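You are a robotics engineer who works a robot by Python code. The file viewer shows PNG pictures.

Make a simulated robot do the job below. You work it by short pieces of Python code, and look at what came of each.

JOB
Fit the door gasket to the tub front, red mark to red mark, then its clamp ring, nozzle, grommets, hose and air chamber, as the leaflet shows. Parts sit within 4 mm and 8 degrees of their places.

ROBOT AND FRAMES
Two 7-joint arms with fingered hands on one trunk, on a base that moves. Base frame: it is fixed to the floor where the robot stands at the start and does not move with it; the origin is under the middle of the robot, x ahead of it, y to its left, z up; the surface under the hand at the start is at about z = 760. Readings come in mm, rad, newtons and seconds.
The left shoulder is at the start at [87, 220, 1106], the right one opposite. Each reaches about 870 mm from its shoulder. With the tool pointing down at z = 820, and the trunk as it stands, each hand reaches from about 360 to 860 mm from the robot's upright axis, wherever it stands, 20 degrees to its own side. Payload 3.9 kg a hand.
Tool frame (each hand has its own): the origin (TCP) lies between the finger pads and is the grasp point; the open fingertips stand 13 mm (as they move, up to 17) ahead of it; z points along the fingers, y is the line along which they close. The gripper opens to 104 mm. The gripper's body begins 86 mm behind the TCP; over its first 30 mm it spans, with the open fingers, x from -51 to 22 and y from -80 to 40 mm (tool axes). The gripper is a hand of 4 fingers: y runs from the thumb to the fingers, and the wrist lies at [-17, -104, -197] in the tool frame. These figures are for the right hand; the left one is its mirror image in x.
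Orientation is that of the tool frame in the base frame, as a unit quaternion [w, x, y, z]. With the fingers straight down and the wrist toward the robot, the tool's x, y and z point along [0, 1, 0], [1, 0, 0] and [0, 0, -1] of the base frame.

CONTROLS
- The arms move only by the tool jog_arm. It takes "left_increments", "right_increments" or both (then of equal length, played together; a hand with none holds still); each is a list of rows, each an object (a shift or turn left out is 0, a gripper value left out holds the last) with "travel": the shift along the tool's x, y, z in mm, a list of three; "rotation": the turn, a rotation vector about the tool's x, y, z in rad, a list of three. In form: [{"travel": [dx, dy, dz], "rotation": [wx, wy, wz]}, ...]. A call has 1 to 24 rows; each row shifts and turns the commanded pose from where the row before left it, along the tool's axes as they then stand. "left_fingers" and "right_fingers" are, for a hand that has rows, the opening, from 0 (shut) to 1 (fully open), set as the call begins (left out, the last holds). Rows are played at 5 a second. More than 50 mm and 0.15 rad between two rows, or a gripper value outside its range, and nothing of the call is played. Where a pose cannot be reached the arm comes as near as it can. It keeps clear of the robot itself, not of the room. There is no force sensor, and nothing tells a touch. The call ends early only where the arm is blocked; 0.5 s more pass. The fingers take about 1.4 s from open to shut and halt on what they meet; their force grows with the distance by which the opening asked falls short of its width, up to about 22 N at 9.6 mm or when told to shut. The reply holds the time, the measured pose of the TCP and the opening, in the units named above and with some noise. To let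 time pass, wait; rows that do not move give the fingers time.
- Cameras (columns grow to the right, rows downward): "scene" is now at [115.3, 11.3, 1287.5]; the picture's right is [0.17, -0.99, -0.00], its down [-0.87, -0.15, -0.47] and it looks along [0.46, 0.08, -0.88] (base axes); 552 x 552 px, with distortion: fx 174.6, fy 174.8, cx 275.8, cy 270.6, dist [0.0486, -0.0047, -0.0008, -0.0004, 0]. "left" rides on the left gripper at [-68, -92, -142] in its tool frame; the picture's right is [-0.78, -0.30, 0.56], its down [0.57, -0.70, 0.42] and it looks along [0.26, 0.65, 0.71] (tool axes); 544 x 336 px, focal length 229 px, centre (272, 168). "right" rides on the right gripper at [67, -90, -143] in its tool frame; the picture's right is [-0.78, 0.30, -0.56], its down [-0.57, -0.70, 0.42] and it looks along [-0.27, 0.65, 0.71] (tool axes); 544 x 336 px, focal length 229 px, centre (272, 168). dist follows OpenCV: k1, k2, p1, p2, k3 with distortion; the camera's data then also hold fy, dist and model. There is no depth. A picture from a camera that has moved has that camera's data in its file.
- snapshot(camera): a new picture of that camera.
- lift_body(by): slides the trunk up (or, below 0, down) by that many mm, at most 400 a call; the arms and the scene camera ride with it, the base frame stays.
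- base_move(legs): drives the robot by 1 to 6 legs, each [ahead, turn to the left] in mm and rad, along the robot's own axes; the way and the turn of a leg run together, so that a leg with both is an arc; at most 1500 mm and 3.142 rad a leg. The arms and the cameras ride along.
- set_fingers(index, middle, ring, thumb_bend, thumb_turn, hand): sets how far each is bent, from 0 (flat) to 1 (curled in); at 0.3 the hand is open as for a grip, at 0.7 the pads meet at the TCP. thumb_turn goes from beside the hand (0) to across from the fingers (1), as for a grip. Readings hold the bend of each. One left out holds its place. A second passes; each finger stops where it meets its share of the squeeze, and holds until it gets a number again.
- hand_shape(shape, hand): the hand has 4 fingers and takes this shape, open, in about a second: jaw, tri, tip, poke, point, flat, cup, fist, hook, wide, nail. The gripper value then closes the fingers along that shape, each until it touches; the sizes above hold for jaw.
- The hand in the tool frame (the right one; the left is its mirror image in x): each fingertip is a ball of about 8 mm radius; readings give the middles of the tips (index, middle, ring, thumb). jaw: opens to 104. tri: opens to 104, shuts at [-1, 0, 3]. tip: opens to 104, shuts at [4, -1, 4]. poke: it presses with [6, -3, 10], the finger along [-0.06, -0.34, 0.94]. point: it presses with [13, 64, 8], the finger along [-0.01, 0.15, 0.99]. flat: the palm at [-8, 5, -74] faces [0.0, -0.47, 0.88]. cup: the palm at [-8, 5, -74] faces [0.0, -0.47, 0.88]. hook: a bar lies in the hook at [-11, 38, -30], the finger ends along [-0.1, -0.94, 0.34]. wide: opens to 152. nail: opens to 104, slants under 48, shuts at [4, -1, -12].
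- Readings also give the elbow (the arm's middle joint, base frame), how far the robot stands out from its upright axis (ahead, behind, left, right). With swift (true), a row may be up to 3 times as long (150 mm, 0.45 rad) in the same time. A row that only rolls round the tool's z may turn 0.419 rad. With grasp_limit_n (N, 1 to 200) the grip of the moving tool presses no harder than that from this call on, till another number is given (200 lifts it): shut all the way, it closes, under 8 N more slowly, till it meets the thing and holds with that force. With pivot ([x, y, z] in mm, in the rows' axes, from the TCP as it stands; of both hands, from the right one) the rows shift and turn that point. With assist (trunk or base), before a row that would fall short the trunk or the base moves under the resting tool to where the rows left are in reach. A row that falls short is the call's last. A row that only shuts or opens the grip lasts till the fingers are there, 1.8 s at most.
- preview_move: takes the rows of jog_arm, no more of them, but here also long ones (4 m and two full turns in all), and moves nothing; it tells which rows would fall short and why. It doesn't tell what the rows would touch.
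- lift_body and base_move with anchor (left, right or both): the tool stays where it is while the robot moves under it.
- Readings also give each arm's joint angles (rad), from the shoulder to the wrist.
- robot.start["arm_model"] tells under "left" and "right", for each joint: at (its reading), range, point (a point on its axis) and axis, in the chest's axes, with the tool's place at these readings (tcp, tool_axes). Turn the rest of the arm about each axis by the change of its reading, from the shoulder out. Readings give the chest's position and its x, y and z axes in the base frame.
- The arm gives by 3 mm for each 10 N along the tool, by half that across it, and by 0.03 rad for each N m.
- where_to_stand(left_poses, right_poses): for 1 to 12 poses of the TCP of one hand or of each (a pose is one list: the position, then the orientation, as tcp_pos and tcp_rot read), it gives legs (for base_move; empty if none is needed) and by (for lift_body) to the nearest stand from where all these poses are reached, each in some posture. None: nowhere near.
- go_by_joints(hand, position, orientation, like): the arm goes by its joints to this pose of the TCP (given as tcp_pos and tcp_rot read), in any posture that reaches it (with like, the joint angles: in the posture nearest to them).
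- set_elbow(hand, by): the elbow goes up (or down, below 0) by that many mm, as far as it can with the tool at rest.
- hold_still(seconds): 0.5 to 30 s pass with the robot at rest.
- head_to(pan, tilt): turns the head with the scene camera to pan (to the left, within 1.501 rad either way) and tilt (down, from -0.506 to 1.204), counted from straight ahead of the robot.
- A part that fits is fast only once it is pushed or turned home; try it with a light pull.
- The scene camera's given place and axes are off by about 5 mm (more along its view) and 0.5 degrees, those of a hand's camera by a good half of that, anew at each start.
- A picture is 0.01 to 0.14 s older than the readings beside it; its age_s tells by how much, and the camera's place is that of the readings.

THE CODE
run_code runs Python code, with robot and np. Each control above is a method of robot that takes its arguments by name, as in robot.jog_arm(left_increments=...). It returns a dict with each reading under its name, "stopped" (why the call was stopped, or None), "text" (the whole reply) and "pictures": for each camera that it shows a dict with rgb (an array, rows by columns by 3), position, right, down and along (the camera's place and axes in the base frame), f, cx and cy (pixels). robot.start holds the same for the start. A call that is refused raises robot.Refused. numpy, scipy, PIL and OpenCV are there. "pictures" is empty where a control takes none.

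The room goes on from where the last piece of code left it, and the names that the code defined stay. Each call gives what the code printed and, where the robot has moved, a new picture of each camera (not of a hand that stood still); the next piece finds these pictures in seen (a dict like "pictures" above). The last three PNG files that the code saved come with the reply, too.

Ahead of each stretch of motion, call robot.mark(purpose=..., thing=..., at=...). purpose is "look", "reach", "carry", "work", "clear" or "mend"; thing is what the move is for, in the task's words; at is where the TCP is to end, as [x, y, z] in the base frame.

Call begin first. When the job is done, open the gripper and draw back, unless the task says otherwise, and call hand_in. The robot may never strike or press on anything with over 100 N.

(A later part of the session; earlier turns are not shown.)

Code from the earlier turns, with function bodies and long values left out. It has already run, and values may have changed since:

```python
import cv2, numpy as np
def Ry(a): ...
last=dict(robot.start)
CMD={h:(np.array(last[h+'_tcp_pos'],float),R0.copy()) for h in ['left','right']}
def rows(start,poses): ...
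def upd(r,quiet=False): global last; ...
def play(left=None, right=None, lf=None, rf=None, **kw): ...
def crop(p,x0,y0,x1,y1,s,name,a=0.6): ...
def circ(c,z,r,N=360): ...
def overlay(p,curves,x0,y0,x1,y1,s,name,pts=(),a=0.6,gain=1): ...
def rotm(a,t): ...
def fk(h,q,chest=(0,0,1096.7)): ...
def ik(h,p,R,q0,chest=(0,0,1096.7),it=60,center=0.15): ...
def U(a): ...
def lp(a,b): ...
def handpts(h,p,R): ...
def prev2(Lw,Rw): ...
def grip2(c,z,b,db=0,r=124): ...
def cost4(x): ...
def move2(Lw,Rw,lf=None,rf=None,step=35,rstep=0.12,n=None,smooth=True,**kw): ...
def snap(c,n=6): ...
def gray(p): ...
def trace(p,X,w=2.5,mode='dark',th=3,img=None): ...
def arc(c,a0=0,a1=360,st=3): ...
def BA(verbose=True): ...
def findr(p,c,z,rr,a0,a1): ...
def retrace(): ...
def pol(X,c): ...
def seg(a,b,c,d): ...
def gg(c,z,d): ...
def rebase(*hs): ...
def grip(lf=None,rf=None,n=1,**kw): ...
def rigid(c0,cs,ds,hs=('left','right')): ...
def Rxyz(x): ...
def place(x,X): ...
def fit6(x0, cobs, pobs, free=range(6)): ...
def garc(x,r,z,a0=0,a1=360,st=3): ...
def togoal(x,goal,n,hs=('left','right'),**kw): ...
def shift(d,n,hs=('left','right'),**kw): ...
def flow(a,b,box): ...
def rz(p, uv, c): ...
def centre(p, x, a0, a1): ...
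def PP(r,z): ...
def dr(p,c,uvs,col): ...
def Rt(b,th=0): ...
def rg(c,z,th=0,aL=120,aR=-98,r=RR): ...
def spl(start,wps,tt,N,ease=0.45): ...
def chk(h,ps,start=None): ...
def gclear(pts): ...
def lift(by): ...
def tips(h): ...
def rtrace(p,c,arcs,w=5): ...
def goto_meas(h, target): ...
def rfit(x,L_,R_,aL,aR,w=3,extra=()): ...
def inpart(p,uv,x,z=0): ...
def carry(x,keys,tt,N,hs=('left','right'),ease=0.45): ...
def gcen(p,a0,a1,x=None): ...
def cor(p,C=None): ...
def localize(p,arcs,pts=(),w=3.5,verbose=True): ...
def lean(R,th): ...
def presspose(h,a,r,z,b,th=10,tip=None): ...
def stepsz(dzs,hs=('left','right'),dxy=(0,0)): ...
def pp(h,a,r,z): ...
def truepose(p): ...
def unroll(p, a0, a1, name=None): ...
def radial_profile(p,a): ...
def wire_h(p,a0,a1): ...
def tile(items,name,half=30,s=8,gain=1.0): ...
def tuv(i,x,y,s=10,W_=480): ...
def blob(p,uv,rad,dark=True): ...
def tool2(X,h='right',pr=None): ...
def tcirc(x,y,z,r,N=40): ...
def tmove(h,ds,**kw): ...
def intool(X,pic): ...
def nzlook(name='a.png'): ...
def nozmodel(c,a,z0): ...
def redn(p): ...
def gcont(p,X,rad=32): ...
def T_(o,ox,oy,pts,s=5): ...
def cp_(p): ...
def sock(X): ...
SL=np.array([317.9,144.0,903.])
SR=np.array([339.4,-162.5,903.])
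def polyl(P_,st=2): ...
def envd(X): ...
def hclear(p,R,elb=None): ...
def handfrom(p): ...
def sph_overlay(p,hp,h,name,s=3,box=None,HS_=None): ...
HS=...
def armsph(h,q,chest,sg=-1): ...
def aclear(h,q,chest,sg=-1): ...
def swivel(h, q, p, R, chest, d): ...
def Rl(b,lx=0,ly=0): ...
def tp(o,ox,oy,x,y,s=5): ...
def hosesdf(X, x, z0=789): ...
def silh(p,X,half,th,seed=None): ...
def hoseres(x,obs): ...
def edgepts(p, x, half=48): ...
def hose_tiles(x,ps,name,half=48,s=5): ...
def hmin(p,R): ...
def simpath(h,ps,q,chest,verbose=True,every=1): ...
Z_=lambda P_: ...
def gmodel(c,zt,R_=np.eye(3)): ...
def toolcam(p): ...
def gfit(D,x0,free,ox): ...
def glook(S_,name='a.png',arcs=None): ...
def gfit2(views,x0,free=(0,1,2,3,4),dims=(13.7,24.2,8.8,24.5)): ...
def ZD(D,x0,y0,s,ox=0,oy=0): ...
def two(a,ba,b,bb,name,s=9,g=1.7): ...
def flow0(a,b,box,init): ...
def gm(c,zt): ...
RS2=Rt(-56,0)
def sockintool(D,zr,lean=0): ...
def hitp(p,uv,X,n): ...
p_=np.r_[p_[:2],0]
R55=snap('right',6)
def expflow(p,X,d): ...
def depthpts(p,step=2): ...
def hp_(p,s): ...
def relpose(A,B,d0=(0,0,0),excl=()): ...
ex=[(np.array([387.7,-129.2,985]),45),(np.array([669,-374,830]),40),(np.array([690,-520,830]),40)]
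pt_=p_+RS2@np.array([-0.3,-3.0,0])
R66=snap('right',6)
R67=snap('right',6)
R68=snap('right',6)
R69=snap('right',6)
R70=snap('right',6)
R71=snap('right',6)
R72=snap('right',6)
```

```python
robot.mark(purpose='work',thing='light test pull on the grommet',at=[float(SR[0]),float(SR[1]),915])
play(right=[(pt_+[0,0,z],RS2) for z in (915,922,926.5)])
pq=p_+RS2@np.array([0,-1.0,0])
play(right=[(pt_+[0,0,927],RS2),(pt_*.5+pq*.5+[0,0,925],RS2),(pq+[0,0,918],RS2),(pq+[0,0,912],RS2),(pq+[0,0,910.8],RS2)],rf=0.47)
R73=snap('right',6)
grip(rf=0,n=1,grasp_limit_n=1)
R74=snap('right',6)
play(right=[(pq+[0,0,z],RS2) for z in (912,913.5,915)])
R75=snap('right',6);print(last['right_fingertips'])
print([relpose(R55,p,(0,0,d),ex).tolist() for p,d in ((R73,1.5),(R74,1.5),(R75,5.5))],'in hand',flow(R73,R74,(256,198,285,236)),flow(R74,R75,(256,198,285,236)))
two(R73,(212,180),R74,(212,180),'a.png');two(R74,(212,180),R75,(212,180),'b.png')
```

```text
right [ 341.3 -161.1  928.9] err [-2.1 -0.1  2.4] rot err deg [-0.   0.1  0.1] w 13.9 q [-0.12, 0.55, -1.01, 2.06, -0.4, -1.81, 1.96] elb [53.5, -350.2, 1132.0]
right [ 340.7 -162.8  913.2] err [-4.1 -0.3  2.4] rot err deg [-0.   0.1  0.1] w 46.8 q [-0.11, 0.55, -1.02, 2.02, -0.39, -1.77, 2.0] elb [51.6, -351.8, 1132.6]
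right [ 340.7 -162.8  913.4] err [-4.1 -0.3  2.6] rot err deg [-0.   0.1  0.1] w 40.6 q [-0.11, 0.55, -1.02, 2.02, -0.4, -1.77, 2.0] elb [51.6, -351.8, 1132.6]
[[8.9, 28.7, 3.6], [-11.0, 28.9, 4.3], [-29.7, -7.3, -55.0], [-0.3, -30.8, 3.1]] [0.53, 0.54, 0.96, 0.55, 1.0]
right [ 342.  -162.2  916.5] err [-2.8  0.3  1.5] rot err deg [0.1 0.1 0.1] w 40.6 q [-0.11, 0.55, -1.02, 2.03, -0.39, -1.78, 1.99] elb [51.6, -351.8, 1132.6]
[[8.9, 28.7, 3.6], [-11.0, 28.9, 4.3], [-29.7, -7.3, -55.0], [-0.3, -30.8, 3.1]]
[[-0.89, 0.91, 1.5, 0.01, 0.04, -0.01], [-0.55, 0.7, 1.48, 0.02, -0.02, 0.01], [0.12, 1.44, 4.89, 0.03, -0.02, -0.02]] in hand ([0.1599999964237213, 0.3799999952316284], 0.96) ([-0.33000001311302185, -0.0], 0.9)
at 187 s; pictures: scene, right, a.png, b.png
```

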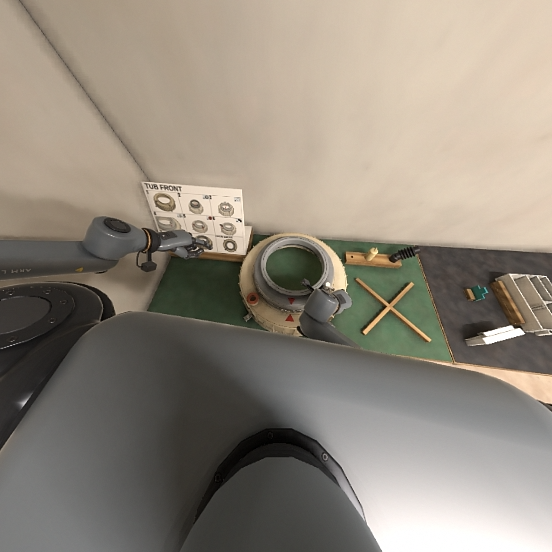

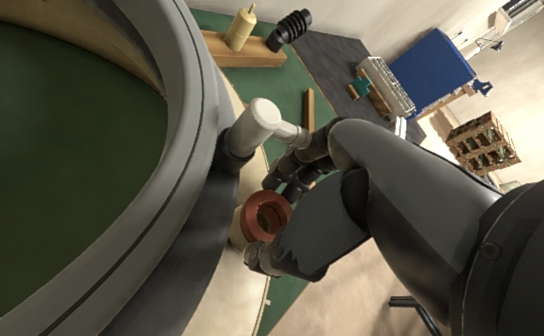

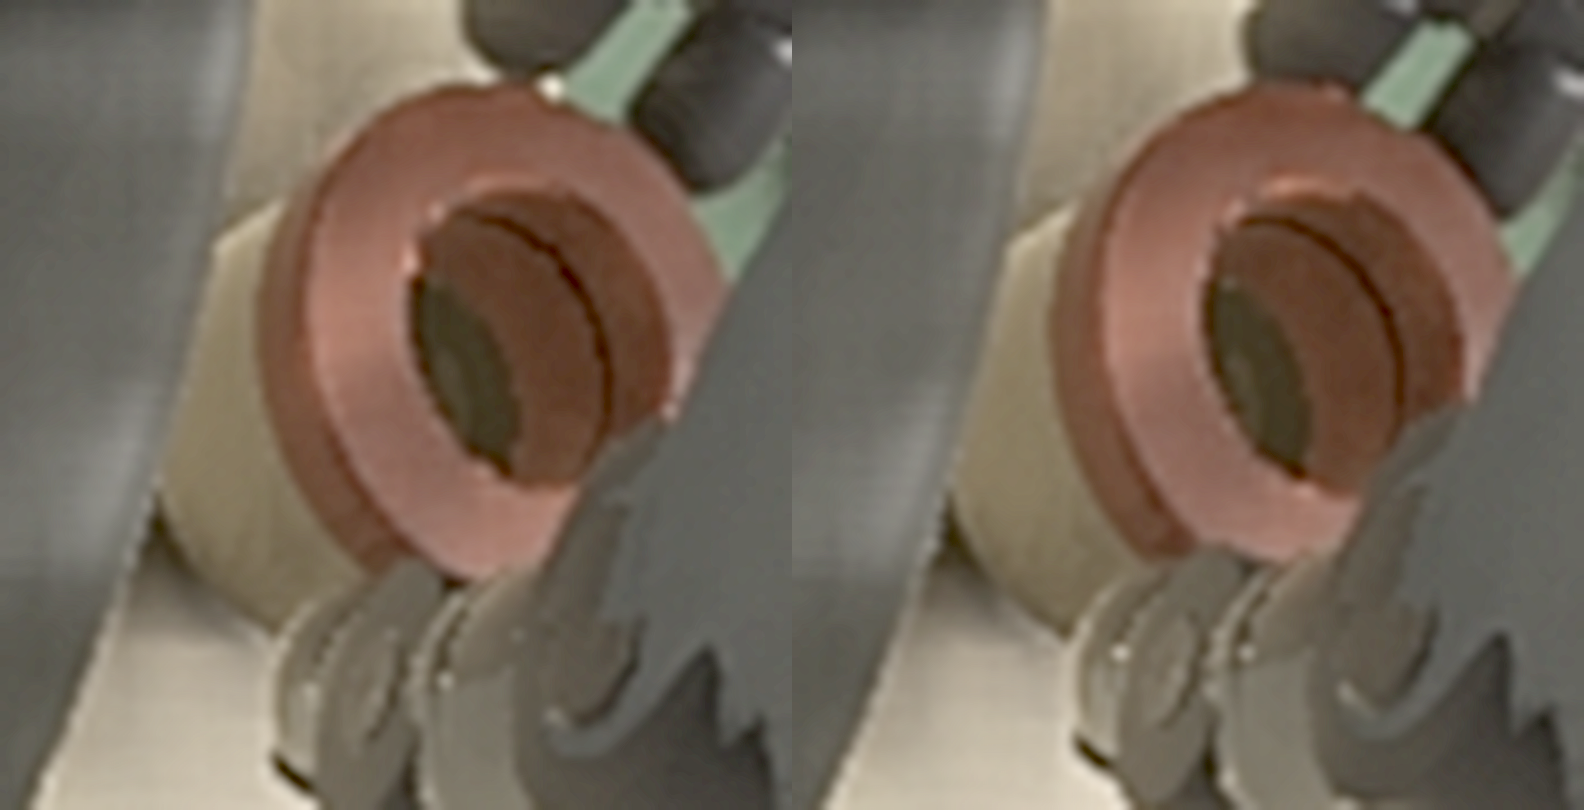

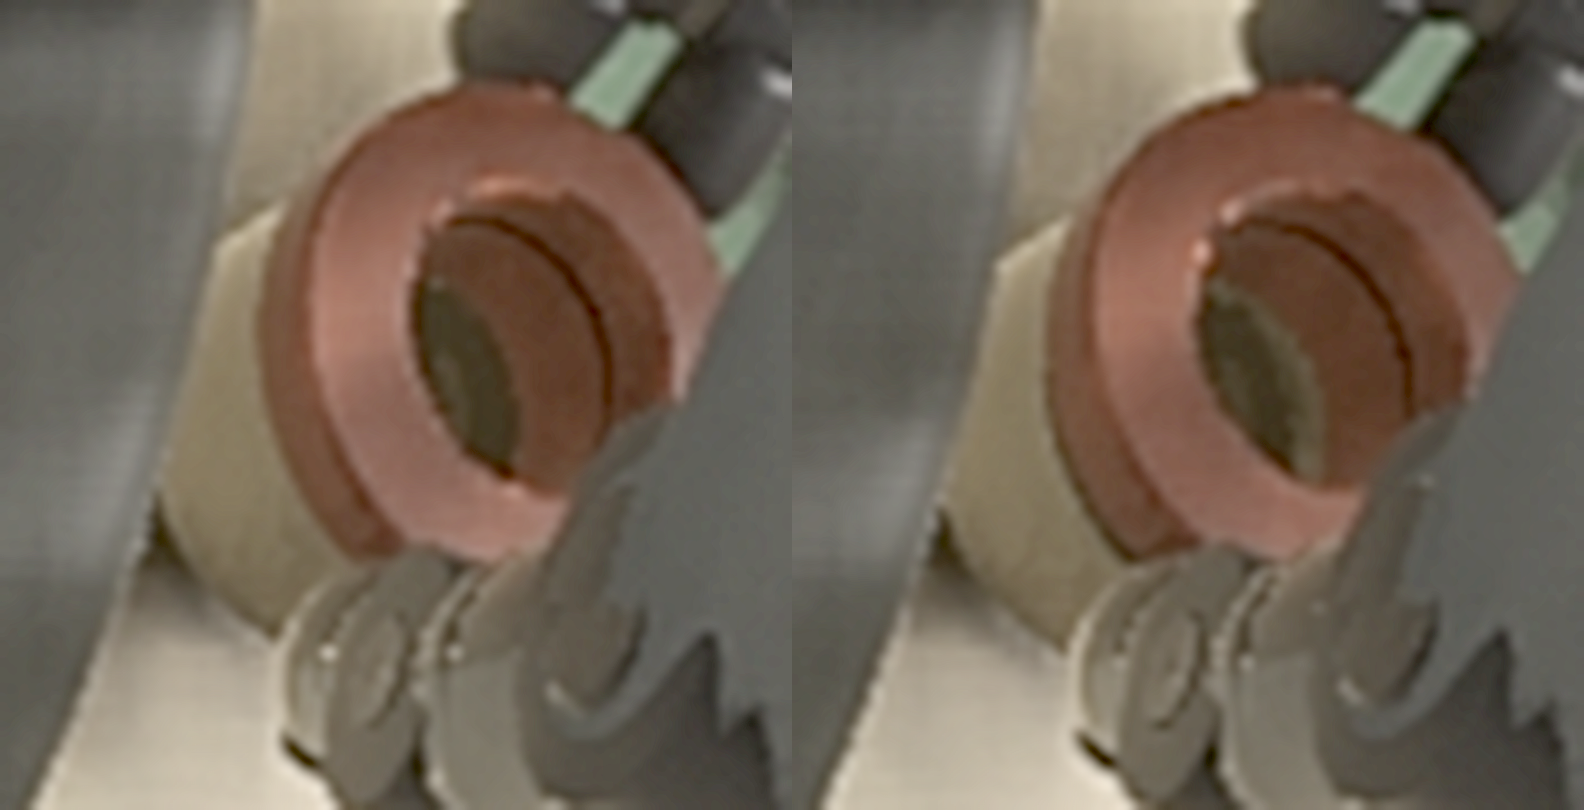

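```python
def Rh(b,lam): return Rt(b,0)@Ry(-lam)
RH=Rh(15,35);print(np.round(RH,2), 'hose dir',np.round(U(-75)*np.cos(np.radians(35))+[0,0,np.sin(np.radians(35))],2))
HS['tipf']=([0,27,4],10);HS['tipt']=([0,-27,2],10);HS.pop('load',None);HS['kn1']=([12,48,-35],12);HS['kn3']=([-35,20,-33],11);HS['th']=([0,-42,-40],16)
HE=np.array([679.5,-495.7,815.]);HP_=np.r_[SL[:2],937.8]
for cz in (1391,1330,1290):
    ch=(0,0,cz);q=np.array(last['right_joint angles'])
    ps=spl((CMD['right'][0],RS2),[([335,-175,1020],Rt(-45)),([520,-400,1000],Rh(-5,20)),(HE+[0,0,60]-RH[:,2]*20,RH),(HE,RH)],[0,.2,.55,.85,1],20)
    print('cz',cz);q=simpath('right',ps,q,ch,verbose=False)
    ps=spl((HE,RH),[(HE+[0,0,60],RH),([560,-330,1050],Rh(70,35)),([420,-30,1075],Rh(150,35)),([325,135,1040],Rh(215,35)),(HP_+[0,0,45],Rh(226,35)),(HP_,Rh(226,35))],[0,.08,.33,.6,.84,.93,1],34,ease=0)
    q=simpath('right',ps,q,ch,every=4);print(aclear('right',q,ch))
```

```text
[[-0.2  1.   0.1]
 [ 0.8  0.3 -0.6]
 [-0.6  0.  -0.8]] hose dir [ 0.2 -0.8  0.6]
cz 1391
19 [ 680. -496.  815.] e 47.8 mg 0.02 cam 107 [0.7, 0.3, -0.3, 0.1, -0.3, -0.0, 0.2] [ 295. -278. 1204.]
worst 47.8 0.02 11.0
0 [ 680. -496.  837.] e 30.5 mg 0.44 cam 126 [0.6, 0.5, -0.8, 0.5, 0.0, -0.2, 0.4] [ 254. -331. 1188.]
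4 [ 665. -477.  930.] e 0.0 mg 1.1 cam 195 [0.5, 0.9, -0.9, 1.1, 0.4, -0.3, 0.1] [ 204. -434. 1237.]
8 [ 598. -388. 1024.] e 0.0 mg 0.72 kn1 193 [0.4, 1.4, -1.0, 1.8, 0.6, -0.2, -0.0] [ 154. -500. 1350.]
12 [ 533. -279. 1058.] e 0.0 mg 0.39 kn1 130 [1.4, 1.6, -2.2, 2.1, 0.8, 0.1, -0.4] [ 187. -487. 1461.]
16 [ 470. -137. 1071.] e 0.0 mg 0.24 tipf 81 [1.6, 1.4, -2.3, 2.0, 0.1, 0.4, 0.1] [ 245. -456. 1471.]
20 [ 412.  -15. 1075.] e 0.0 mg 0.47 tipf 92 [1.6, 1.0, -2.1, 1.9, -0.3, 0.7, 0.3] [ 320. -392. 1444.]
24 [ 356.   85. 1063.] e 0.0 mg 0.65 tipt 74 [1.5, 0.6, -1.9, 1.6, -0.5, 1.0, 0.3] [ 372. -288. 1398.]
28 [ 323.  137. 1035.] e 0.0 mg 0.59 tipt 73 [1.5, 0.2, -1.9, 1.2, -0.7, 1.4, 0.1] [ 373. -177. 1354.]
32 [318. 144. 957.] e 0.0 mg 0.37 palm2 28 [1.3, -0.0, -1.9, 0.8, -0.8, 1.6, -0.1] [ 341. -126. 1292.]
33 [318. 144. 938.] e 0.0 mg 0.32 kn1 15 [1.2, -0.1, -1.9, 0.7, -0.8, 1.6, -0.2] [ 331. -119. 1277.]
worst 30.5 0.19 15.0
{'neck': 65, 'flange': 38, 'palm': 19, 'palm2': 16, 'cam': 24, 'brk': 47, 'cable': 60, 'kn1': 15, 'kn3': 58, 'th': 22, 'tipf': 36, 'tipt': 35, 'th2': 15, 'drum': 61, 'fore': 69}
cz 1330
19 [ 680. -496.  815.] e 0.0 mg 0.59 drum 131 [0.5, 0.5, -0.4, 0.6, 0.0, -0.4, 0.0] [ 247. -333. 1123.]
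worst 0.0 0.02 11.0
0 [ 680. -496.  837.] e 0.0 mg 0.75 cam 139 [0.5, 0.5, -0.4, 0.8, 0.1, -0.4, -0.0] [ 233. -349. 1121.]
4 [ 665. -477.  930.] e 0.0 mg 1.17 cam 195 [0.3, 0.8, -0.4, 1.3, 0.5, -0.6, -0.3] [ 179. -424. 1148.]
8 [ 598. -388. 1024.] e 0.0 mg 0.59 kn1 193 [0.1, 1.2, -0.3, 1.9, 1.0, -0.6, -0.6] [ 115. -493. 1231.]
12 [ 533. -279. 1058.] e 0.0 mg 0.34 kn1 130 [0.0, 1.5, -0.3, 2.2, 1.6, -0.6, -1.2] [ 105. -509. 1290.]
16 [ 470. -137. 1071.] e 0.0 mg 0.25 tipf 81 [0.3, 1.2, -0.4, 2.3, 1.8, -1.0, -1.6] [ 154. -488. 1240.]
20 [ 412.  -15. 1075.] e 0.0 mg 0.34 tipf 92 [0.6, 0.9, -0.7, 2.2, 1.9, -1.3, -1.8] [ 245. -421. 1199.]
24 [ 356.   85. 1063.] e 0.0 mg 0.47 tipt 74 [0.9, 0.6, -0.9, 1.9, 1.9, -1.5, -2.0] [ 321. -318. 1197.]
28 [ 323.  137. 1035.] e 0.0 mg 0.27 tipt 73 [1.1, 0.3, -1.1, 1.6, 2.0, -1.7, -2.4] [ 354. -214. 1223.]
32 [318. 144. 957.] e 0.0 mg 0.27 palm2 28 [1.1, 0.1, -1.3, 1.3, 1.9, -1.7, -2.7] [ 345. -171. 1213.]
33 [318. 144. 938.] e 0.0 mg 0.27 kn1 15 [1.1, 0.1, -1.3, 1.3, 1.9, -1.7, -2.7] [ 341. -166. 1207.]
worst 0.0 0.25 15.0
{'neck': 65, 'flange': 38, 'palm': 19, 'palm2': 16, 'cam': 24, 'brk': 47, 'cable': 60, 'kn1': 15, 'kn3': 58, 'th': 22, 'tipf': 36, 'tipt': 35, 'th2': 15, 'drum': 87, 'fore': 146}
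cz 1290
19 [ 680. -496.  815.] e 0.0 mg 0.83 fore 129 [0.4, 0.4, -0.1, 0.9, 0.0, -0.5, -0.3] [ 230. -329. 1067.]
worst 13.6 0.02 5.0
0 [ 680. -496.  837.] e 0.0 mg 0.86 cam 139 [0.4, 0.5, -0.1, 1.0, 0.1, -0.6, -0.3] [ 222. -336. 1066.]
4 [ 665. -477.  930.] e 0.0 mg 1.04 cam 195 [0.3, 0.6, -0.1, 1.4, 0.5, -0.8, -0.6] [ 180. -388. 1076.]
8 [ 598. -388. 1024.] e 0.0 mg 0.55 kn1 193 [0.1, 0.9, 0.0, 2.0, 0.9, -1.0, -0.9] [ 118. -441. 1104.]
12 [ 533. -279. 1058.] e 0.0 mg 0.31 kn1 130 [0.0, 1.0, 0.1, 2.2, 1.4, -1.1, -1.2] [ 100. -462. 1127.]
16 [ 470. -137. 1071.] e 0.0 mg 0.22 tipf 81 [0.2, 1.0, -0.2, 2.3, 1.7, -1.3, -1.5] [ 152. -456. 1135.]
20 [ 412.  -15. 1075.] e 0.0 mg 0.31 tipf 92 [0.6, 0.8, -0.5, 2.2, 1.8, -1.5, -1.7] [ 247. -406. 1141.]
24 [ 356.   85. 1063.] e 0.0 mg 0.4 tipt 74 [0.9, 0.5, -0.8, 2.0, 2.0, -1.6, -2.0] [ 325. -314. 1161.]
28 [ 323.  137. 1035.] e 0.0 mg 0.23 tipt 73 [1.2, 0.3, -1.1, 1.6, 2.1, -1.8, -2.3] [ 360. -216. 1197.]
32 [318. 144. 957.] e 0.0 mg 0.24 palm2 28 [1.2, 0.1, -1.3, 1.4, 2.0, -1.8, -2.6] [ 354. -179. 1190.]
33 [318. 144. 938.] e 0.0 mg 0.26 kn1 15 [1.2, 0.1, -1.3, 1.4, 2.0, -1.7, -2.7] [ 351. -175. 1184.]
worst 0.0 0.22 15.0
{'neck': 65, 'flange': 38, 'palm': 19, 'palm2': 16, 'cam': 24, 'brk': 47, 'cable': 60, 'kn1': 15, 'kn3': 58, 'th': 22, 'tipf': 36, 'tipt': 35, 'th2': 15, 'drum': 87, 'fore': 131}
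at 187 s; pictures: none, as the robot has not moved
```

```python
robot.mark(purpose='work',thing='press the grommet home from above',at=[float(SR[0]),float(SR[1]),924])
play(right=[(pq+[0,0,910.5],RS2)])
play(right=[(pq+[0,0,911],RS2),(pq+[0,0,917],RS2),(pq*.5+pt_*.5+[0,0,925],RS2),(pt_+[0,0,928],RS2)],rf=0.48,grasp_limit_n=200)
play(right=[(pt_+[0,0,z],RS2) for z in (928,928,926,922,918,915,915)],rf=0.16)
RL=Rt(64,0);lp_=np.r_[SL[:2],935]
WL=spl(CMD['left'],[([345,235,1030],Rt(15)),(lp_+[-4,8,45],Rt(58)),(lp_,RL)],[0,.45,.84,1],16,ease=0.2);chk('left',WL)
q=simpath('left',WL+[(lp_-[0,0,26],RL)],np.array(last['left_joint angles']),last['chest position'],every=3)
p0=CMD['right'][0];hov=HE+[-60,60,130]
WR=spl(CMD['right'],[(p0+[-1,-1,22],RS2),(p0+[-9,-14,70],Rt(-54)),(p0+[10,-70,110],Rt(-42)),([490,-360,1000],Rh(-10,18)),(hov,Rh(12,33))],[0,.12,.26,.42,.74,1],16,ease=0.2);chk('right',WR)
q=simpath('right',WR,np.array(last['right_joint angles']),last['chest position'],every=2)
r=robot.preview_move(right_increments=rows(CMD['right'],WR),left_increments=rows(CMD['left'],WL));print(r['text'][:400])
```

```text
right [ 342.  -162.3  913.2] err [-2.8  0.2  2.7] rot err deg [-0.   0.1  0.1] w 41.9 q [-0.11, 0.55, -1.02, 2.02, -0.4, -1.77, 1.99] elb [54.5, -351.8, 1132.8]
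right [ 340.4 -162.3  929.5] err [-3.  -1.3  1.5] rot err deg [-0.   0.1  0.1] w 49.8 q [-0.11, 0.55, -1.01, 2.07, -0.4, -1.81, 1.96] elb [50.9, -353.9, 1133.3]
right [ 340.7 -160.2  927.4] err [-2.7  0.8 12.4] rot err deg [ 0.4 -0.4  0.1] w 15.7 q [-0.12, 0.55, -1.01, 2.06, -0.4, -1.79, 1.97] elb [49.9, -350.9, 1132.6]
left 16 max step 20.3 0.132
0 [ 376.  336. 1062.] e 0.0 mg 0.27 tipf 191 [0.7, 2.1, -1.6, 2.2, -0.6, 0.0, 2.0] [  63.  493. 1500.]
3 [ 362.  288. 1050.] e 0.0 mg 0.02 tipf 157 [-0.0, 2.0, -0.9, 2.5, -0.2, -0.5, 1.8] [  85.  499. 1484.]
6 [ 346.  239. 1032.] e 54.5 mg 0.02 tipf 132 [-0.1, 1.5, -0.9, 2.5, -0.1, -1.2, 1.7] [  69.  511. 1349.]
9 [ 326.  188. 1010.] e 0.0 mg 0.06 tipf 86 [-0.1, 0.9, -1.0, 2.5, -0.3, -1.7, 1.8] [  50.  435. 1194.]
12 [314. 153. 982.] e 0.0 mg 0.08 tipt 51 [-0.2, 0.5, -1.0, 2.2, -0.6, -1.9, 1.8] [  14.  326. 1126.]
15 [318. 144. 935.] e 0.0 mg 0.22 tipt 26 [-0.3, 0.2, -0.9, 2.0, -0.7, -1.8, 1.8] [ -18.  264. 1117.]
16 [318. 144. 909.] e 0.0 mg 0.3 tipf 12 [-0.4, 0.2, -0.8, 1.9, -0.7, -1.7, 1.8] [ -24.  255. 1118.]
worst 54.5 0.02 12.0
right 16 max step 44.8 0.137
0 [ 343. -161.  923.] e 0.0 mg 0.23 palm2 5 [-0.1, 0.5, -1.0, 2.0, -0.4, -1.8, 1.9] [  41. -342. 1129.]
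2 [ 340. -164.  952.] e 0.0 mg 0.21 palm2 20 [-0.2, 0.5, -0.9, 2.1, -0.5, -1.8, 1.8] [  20. -328. 1126.]
4 [ 336. -183.  997.] e 0.0 mg 0.21 tipf 40 [-0.3, 0.4, -0.8, 2.3, -0.6, -1.8, 1.6] [  -5. -326. 1130.]
6 [ 356. -235. 1025.] e 0.0 mg 0.12 tipt 68 [-0.4, 0.5, -0.6, 2.4, -0.4, -1.6, 1.3] [ -21. -354. 1148.]
8 [ 405. -292. 1018.] e 0.0 mg 0.22 th 112 [-0.3, 0.7, -0.5, 2.3, -0.2, -1.5, 1.1] [   9. -388. 1160.]
10 [ 473. -347. 1004.] e 0.0 mg 0.43 cam 133 [-0.1, 0.8, -0.4, 2.1, -0.0, -1.3, 0.8] [  58. -418. 1178.]
12 [ 534. -389.  986.] e 0.0 mg 0.66 cam 143 [0.0, 0.9, -0.5, 1.8, 0.0, -1.1, 0.6] [ 100. -432. 1193.]
14 [ 592. -423.  959.] e 0.0 mg 0.95 cam 159 [0.2, 0.9, -0.6, 1.6, 0.1, -0.9, 0.5] [ 142. -427. 1199.]
15 [ 620. -436.  945.] e 0.0 mg 1.11 cam 155 [0.3, 0.8, -0.6, 1.4, 0.1, -0.8, 0.4] [ 164. -420. 1200.]
worst 0.0 0.12 5.0
left hand would fall short: row 7, 8, 9, 10, 11, 12, 13, 14, 15, 16 (row 7: joint 1, 4 at its end (1 is at the shoulder); short by 3.0 mm and 0.017 rad; another posture of the arm reaches the last pose; with assist the robot looks for a place from which the rows are in reach)
left fingertips at the last pose, as now bent (base frame): [[356.0, 194.0, 934.0], [305.0, 142.0, 990.0], [286.0, 148.0, 9
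at 192 s; pictures: scene, right
```

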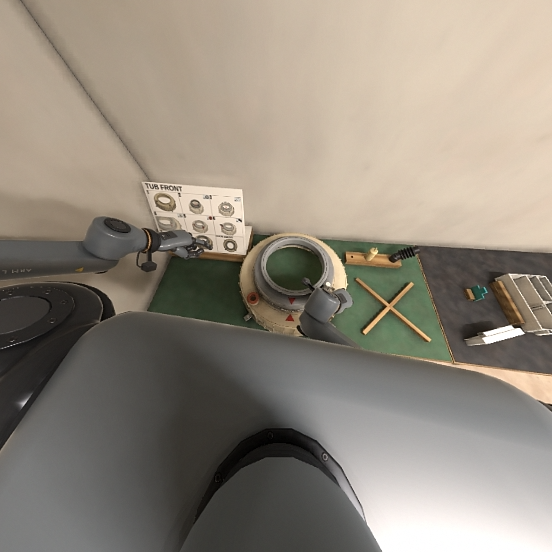

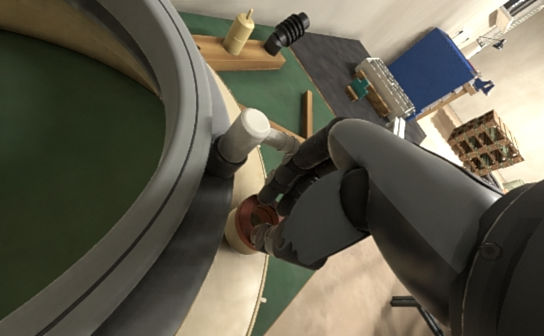

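```python
RL=Rt(60,0)
WL=spl(CMD['left'],[([392,315,985],Rt(-14)),([368,240,950],Rt(18)),(lp_+[6,22,8],Rt(52)),(lp_,RL)],[0,.24,.54,.87,1],16,ease=0.2);chk('left',WL)
q=simpath('left',WL+[(lp_-[0,0,26],RL)],np.array(last['left_joint angles']),last['chest position'],every=2)
r=robot.preview_move(right_increments=rows(CMD['right'],WR+[WR[-1]]),left_increments=rows(CMD['left'],WL+[(lp_-[0,0,26],RL)]));print(r['text'][:400])
```

```text
left 16 max step 23.2 0.128
0 [ 385.  344. 1043.] e 0.0 mg 0.32 tipf 177 [1.2, 2.0, -2.2, 2.2, -0.4, -0.0, 1.7] [  69.  500. 1480.]
2 [ 391.  327. 1002.] e 0.0 mg 0.24 tipf 135 [1.3, 1.8, -2.3, 2.1, -0.7, -0.2, 2.2] [ 118.  502. 1464.]
4 [391. 303. 976.] e 0.0 mg 0.33 tipf 102 [1.1, 1.7, -2.1, 2.2, -0.4, -0.5, 2.1] [ 144.  503. 1436.]
6 [380. 268. 958.] e 0.0 mg 0.24 tipf 73 [0.9, 1.5, -2.0, 2.3, -0.3, -0.9, 2.1] [ 166.  500. 1393.]
8 [365. 233. 949.] e 0.0 mg 0.2 tipf 57 [0.7, 1.4, -1.8, 2.3, -0.1, -1.2, 2.2] [ 181.  488. 1339.]
10 [345. 201. 946.] e 0.0 mg 0.19 tipf 51 [0.5, 1.2, -1.6, 2.3, -0.0, -1.6, 2.3] [ 181.  468. 1278.]
12 [327. 174. 944.] e 0.0 mg 0.19 tipt 45 [0.4, 1.0, -1.5, 2.3, -0.0, -1.8, 2.4] [ 165.  436. 1218.]
14 [320. 152. 939.] e 0.0 mg 0.06 tipt 33 [0.2, 0.8, -1.4, 2.2, -0.1, -1.9, 2.4] [ 140.  402. 1174.]
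16 [318. 144. 909.] e 0.0 mg 0.09 tipf 12 [0.1, 0.7, -1.3, 2.1, -0.2, -1.9, 2.3] [ 111.  376. 1149.]
worst 0.0 0.02 12.0
every row is in reach
left fingertips at the last pose, as now bent (base frame): [[360.0, 191.0, 908.0], [305.0, 143.0, 964.0], [287.0, 150.0, 969.0], [348.0, 161.0, 934.0]]
right fingertips at the last pose, as now bent (base frame): [[632.0, -428.0, 939.0], [635.0, -443.0, 949.0], [610.0, -433.0, 1008.0], [602.0, -441.0, 944.0]]
at 192 s; pictures: scene
```

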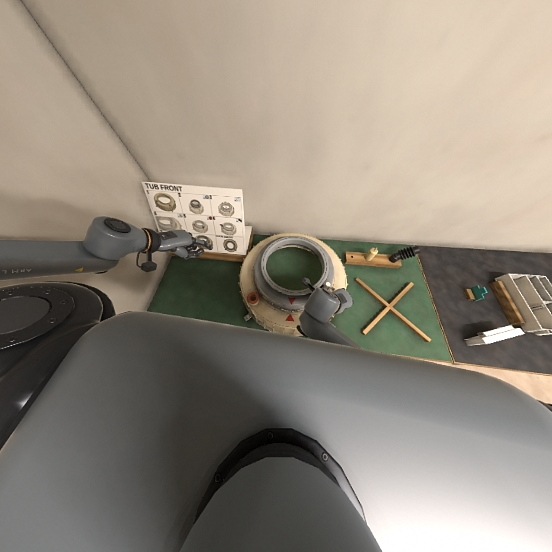

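```python
robot.mark(purpose='clear',thing='grommet',at=[343,-161,932])
play(right=[(pt_+[0,0,z],RS2) for z in (923,932)])
robot.mark(purpose='reach',thing='first grommet (left hand) and hose (right hand)',at=[float(SL[0]),float(SL[1]),911])
upd(robot.hand_shape(shape='tri',hand='left'))
p0=CMD['right'][0]
WR=spl(CMD['right'],[(p0+[-8,-12,55],Rt(-54)),(p0+[10,-70,93],Rt(-42)),([490,-360,1000],Rh(-10,18)),(hov,Rh(12,33))],[0,.2,.38,.72,1],16,ease=0.2);chk('right',WR)
play(left=WL,right=WR,lf=0.52,rf=0.58)
L76=snap('left',8);R76=snap('right',8);S76=snap('scene',4)
localize(L76,[('tl',30,170),('to',30,170),('gl',-30,150)],w=4);P_,R=handfrom(L76);TP=truepose(L76);print(TP(P_)[0],last['left_fingertips'])
overlay(cor(L76),gm(SL,911.8)+[circ(SL,881,22,50)],234,160,344,280,8,'a.png',gain=1.6,pts=TP(tool2(last['left_fingertips'],pr=(P_,R))))
crop(S76,220,220,430,350,5,'b.png')
```

```text
right [ 339.5 -161.4  933.8] err [-3.9 -0.4  1.8] rot err deg [-0.   0.1  0.1] w 15.1 q [-0.11, 0.56, -1.02, 2.08, -0.39, -1.83, 1.97] elb [53.5, -352.8, 1133.5]
right 16 max step 42.8 0.129
left [319.3 143.3 934.1] err [ 1.4 -0.7 -0.9] rot err deg [ 0.   0.  -0.3] w 53.9 q [0.78, 0.82, -1.83, 2.25, 0.4, -1.89, 2.89] elb [267.9, 388.5, 1245.7]
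right [ 617.6 -434.   945.3] err [-1.9  1.7  0.3] rot err deg [-0.  -0.2 -0. ] w 58.3 q [0.34, 0.98, -0.82, 1.44, 0.08, -0.74, 0.62] elb [177.1, -441.7, 1233.4]
left fix [-1.43, 0.25, -1.14, -0.08, 0.19, -0.01] med res px 0.08 [13, 10, 31]
[319.  144.2 932.9] [[-10.2, 35.4, 3.7], [10.2, 35.5, 4.6], [30.1, -6.8, -54.5], [-0.2, -35.7, 3.0]]
at 198 s; pictures: scene, right, left, a.png, b.png
```

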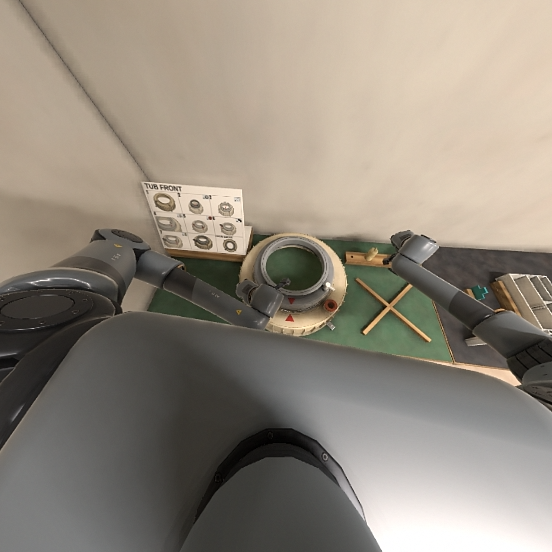

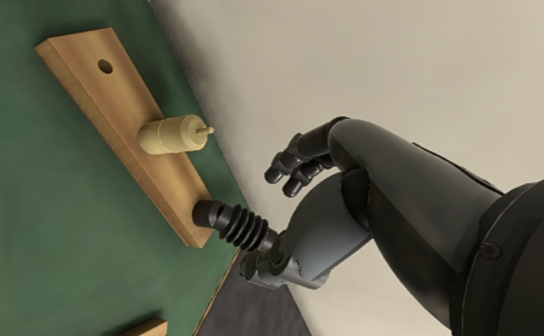

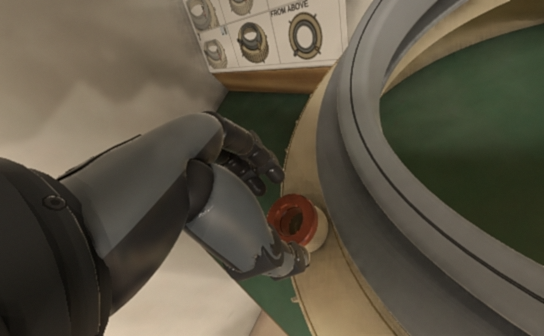

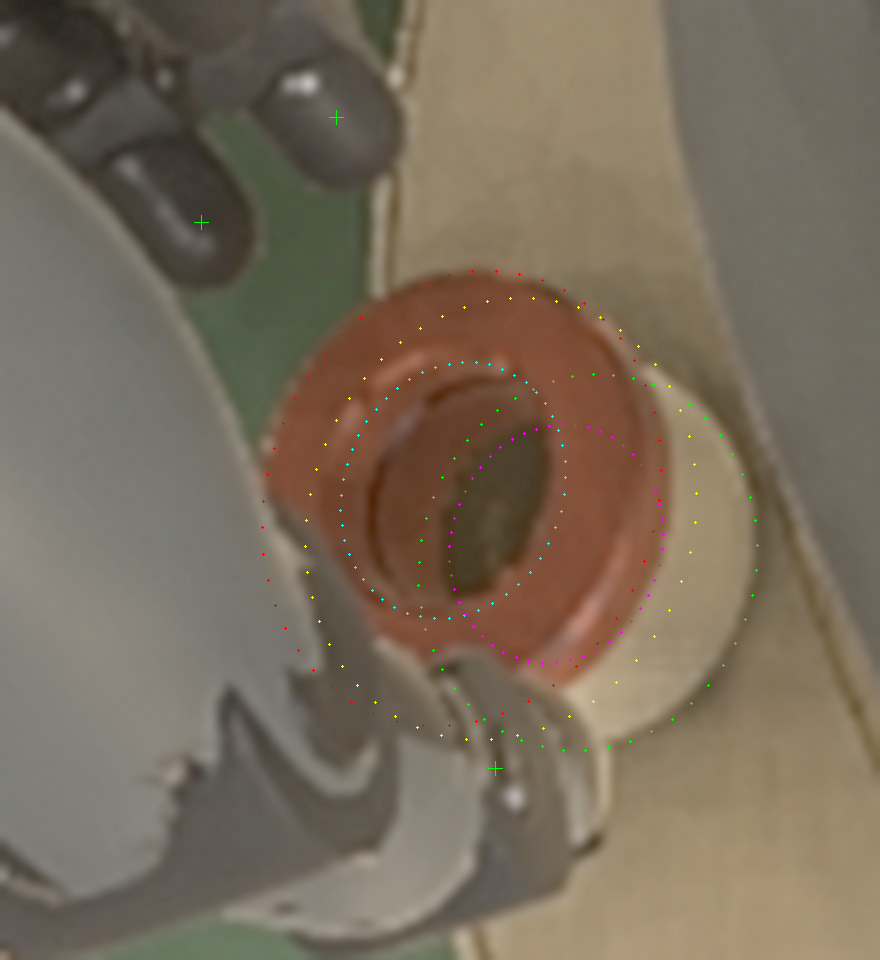

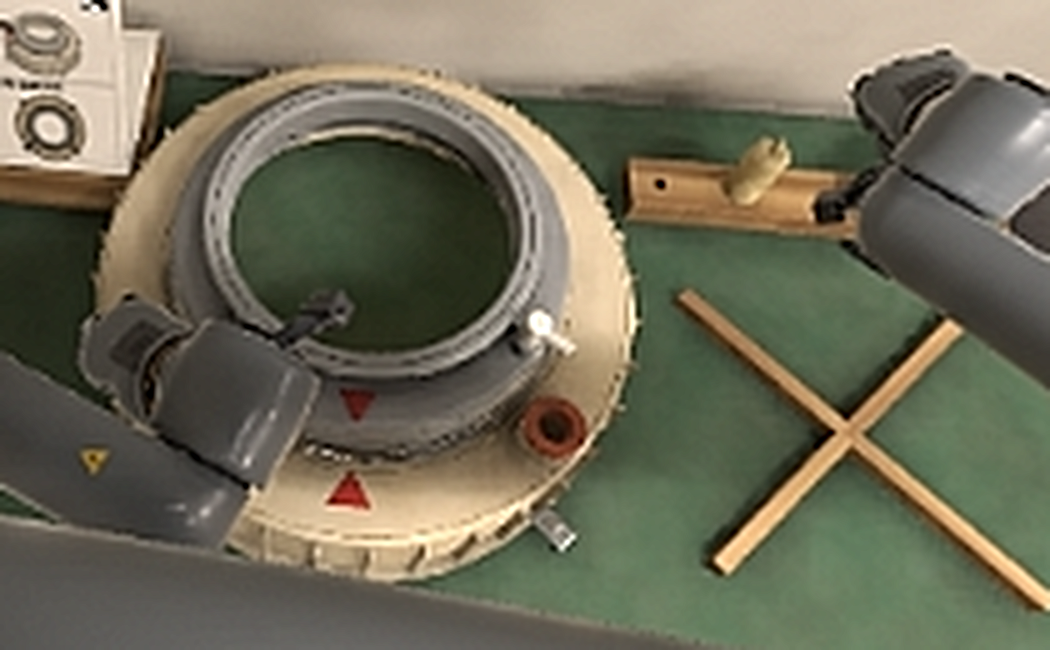

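```python
robot.mark(purpose='work',thing='light test pull on the first grommet',at=[float(SL[0]),float(SL[1]),915])
lq=np.r_[lp_[:2]+[-0.6,0.2],0]
play(left=[(lq+[0,0,z],RL) for z in (926,918,913.3)])
L77=snap('left',6)
grip(lf=0,n=1,grasp_limit_n=3)
L78=snap('left',6)
play(left=[(lq+[0,0,z],RL) for z in (914.5,916,917.3)])
L79=snap('left',6);print(last['left_fingertips'])
print([relpose(L77,p,(0,0,d)).tolist() for p,d in ((L78,0),(L79,4))],'in hand',flow(L77,L78,(259,198,288,236)),flow(L78,L79,(259,198,288,236)))
two(L77,(244,180),L78,(244,180),'a.png');two(L78,(244,180),L79,(244,180),'b.png')
```

```text
left [316.8 144.9 913.1] err [-0.5  0.7 -0.2] rot err deg [-0.1  0.1 -0.3] w 53.9 q [0.76, 0.79, -1.85, 2.18, 0.37, -1.85, 2.9] elb [262.2, 385.7, 1239.3]
left [317.7 144.8 913.2] err [ 0.4  0.6 -0.1] rot err deg [ 0.   0.  -0.3] w 42.3 q [0.76, 0.79, -1.85, 2.18, 0.37, -1.85, 2.9] elb [262.9, 386.1, 1240.7]
[[-9.3, 30.5, 4.4], [10.9, 30.6, 3.8], [30.0, -6.9, -55.5], [0.0, -29.6, 2.9]] [0.53, 0.53, 0.97, 0.54, 1.0]
left [316.7 144.1 915.9] err [-0.6 -0.1 -1.4] rot err deg [ 0.   0.  -0.3] w 42.5 q [0.76, 0.79, -1.84, 2.19, 0.37, -1.86, 2.89] elb [262.9, 386.1, 1240.7]
[[-9.3, 30.5, 4.4], [10.8, 29.1, 4.5], [29.6, -6.0, -59.0], [0.0, -29.6, 2.9]]
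[[-0.1, 0.35, 0.12, 0.06, -0.03, -0.02], [-0.58, 0.21, 2.25, 0.11, -0.03, 0.11]] in hand ([0.25999999046325684, -0.8100000023841858], 0.86) ([0.17000000178813934, 1.4299999475479126], 0.93)
at 202 s; pictures: scene, left, a.png, b.png
```

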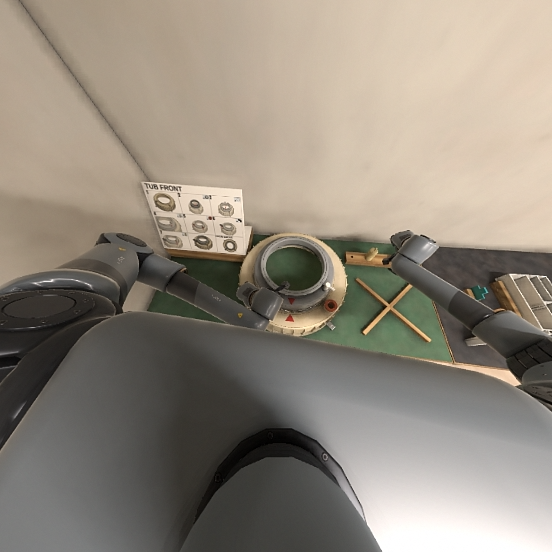

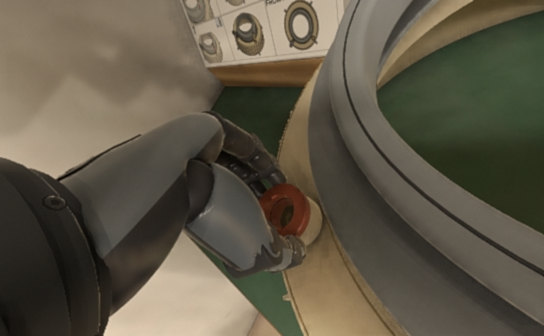

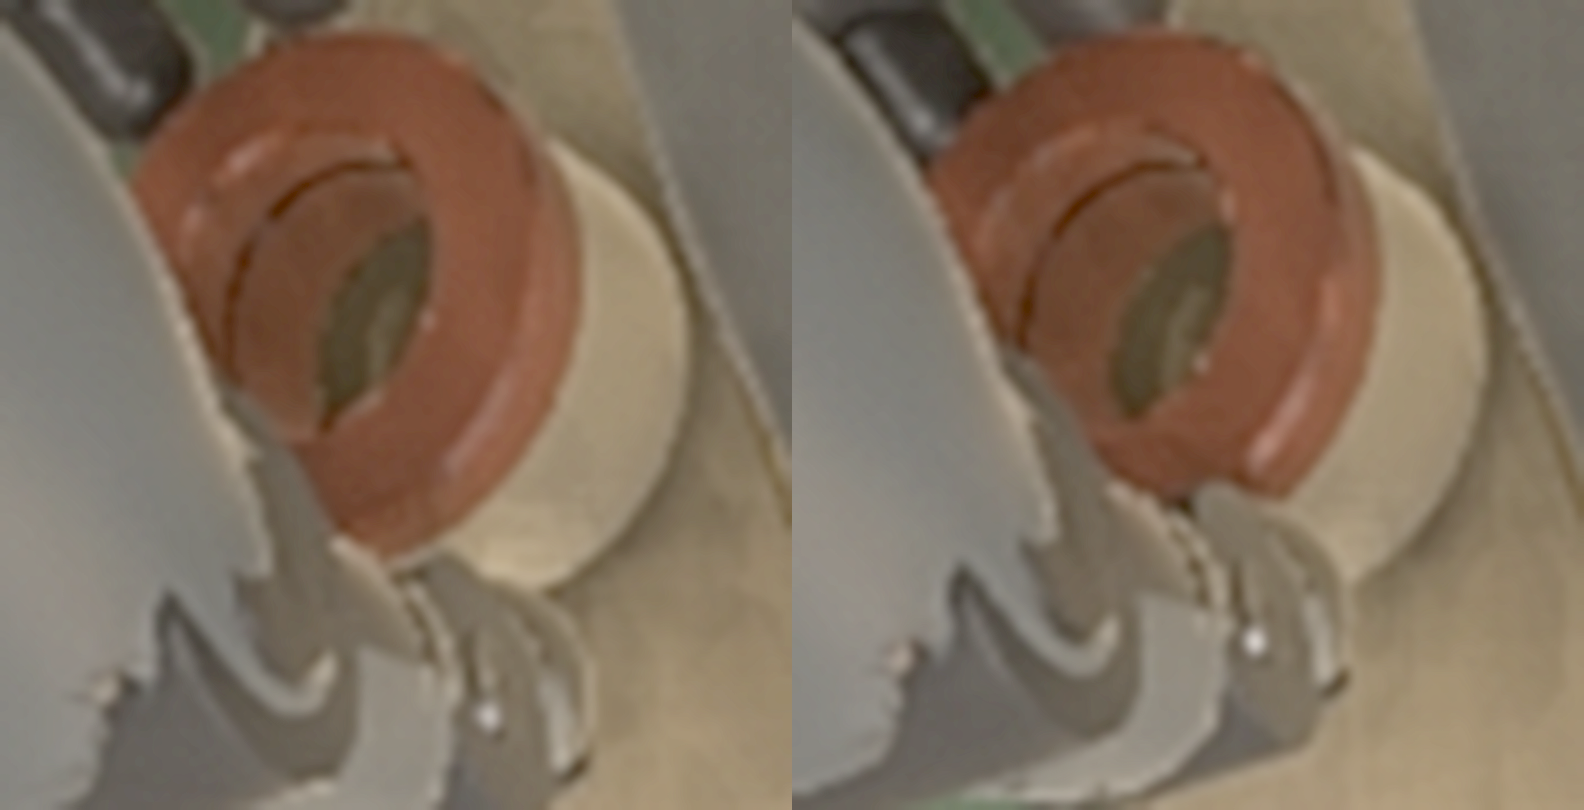

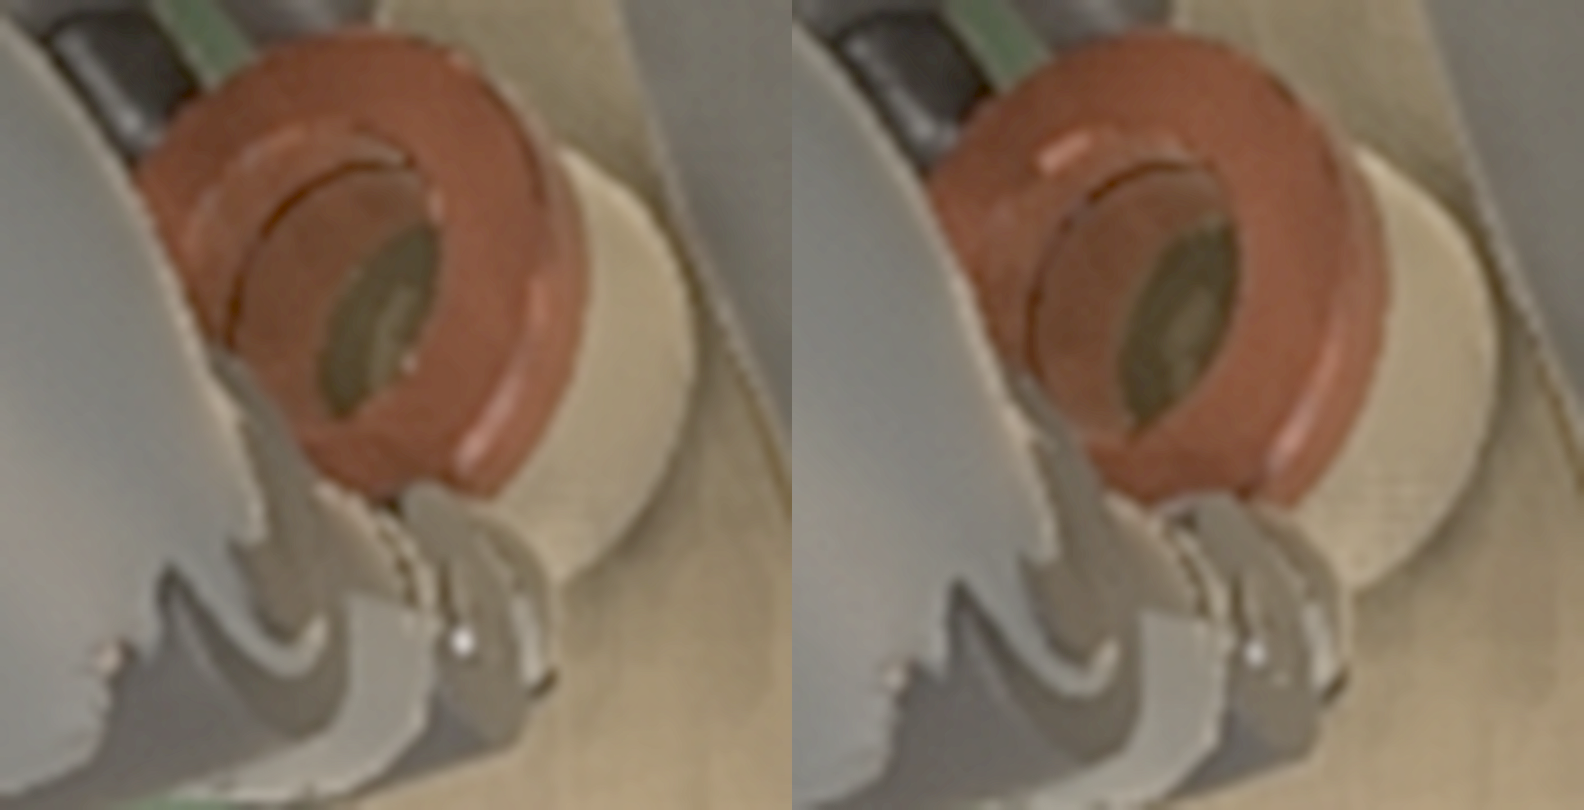

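```python
grip(lf=0.5,n=1)
L80=snap('left',8)
print(relpose(L77,L80,(0,0,3)).tolist())
for nm,p in (('77',L77),('78',L78),('79',L79),('80',L80)):
    print(nm,'grommet',flow0(L77,p,(270,192,300,226),(0,0)),'socket',flow0(L77,p,(309,196,328,240),(0,0)))
two(L79,(244,180),L80,(244,180),'b.png')
```

```text
left [316.1 143.8 916.5] err [-1.2 -0.4 -0.8] rot err deg [-0.1  0.1 -0.3] w 51.2 q [0.76, 0.79, -1.84, 2.2, 0.37, -1.86, 2.89] elb [262.9, 386.1, 1240.7]
[[-9.3, 33.8, 3.5], [11.0, 34.4, 4.5], [29.4, -7.8, -55.8], [0.0, -33.7, 3.1]] [0.5, 0.5, 0.96, 0.5, 1.0]
[-1.25, -0.65, 3.01, 0.03, 0.02, 0.07]
77 grommet (array([0., 0.], dtype=float32), 0.99) socket (array([ 0., -0.], dtype=float32), 1.0)
78 grommet (array([0.7, 0.1], dtype=float32), 0.87) socket (array([ 0.5, -0.1], dtype=float32), 0.97)
79 grommet (array([1.7, 0.4], dtype=float32), 0.86) socket (array([1.8, 0.6], dtype=float32), 0.97)
80 grommet (array([ 2.4, -0. ], dtype=float32), 0.85) socket (array([ 1.7, -0.5], dtype=float32), 0.95)
at 203 s; pictures: scene, left, b.png
```

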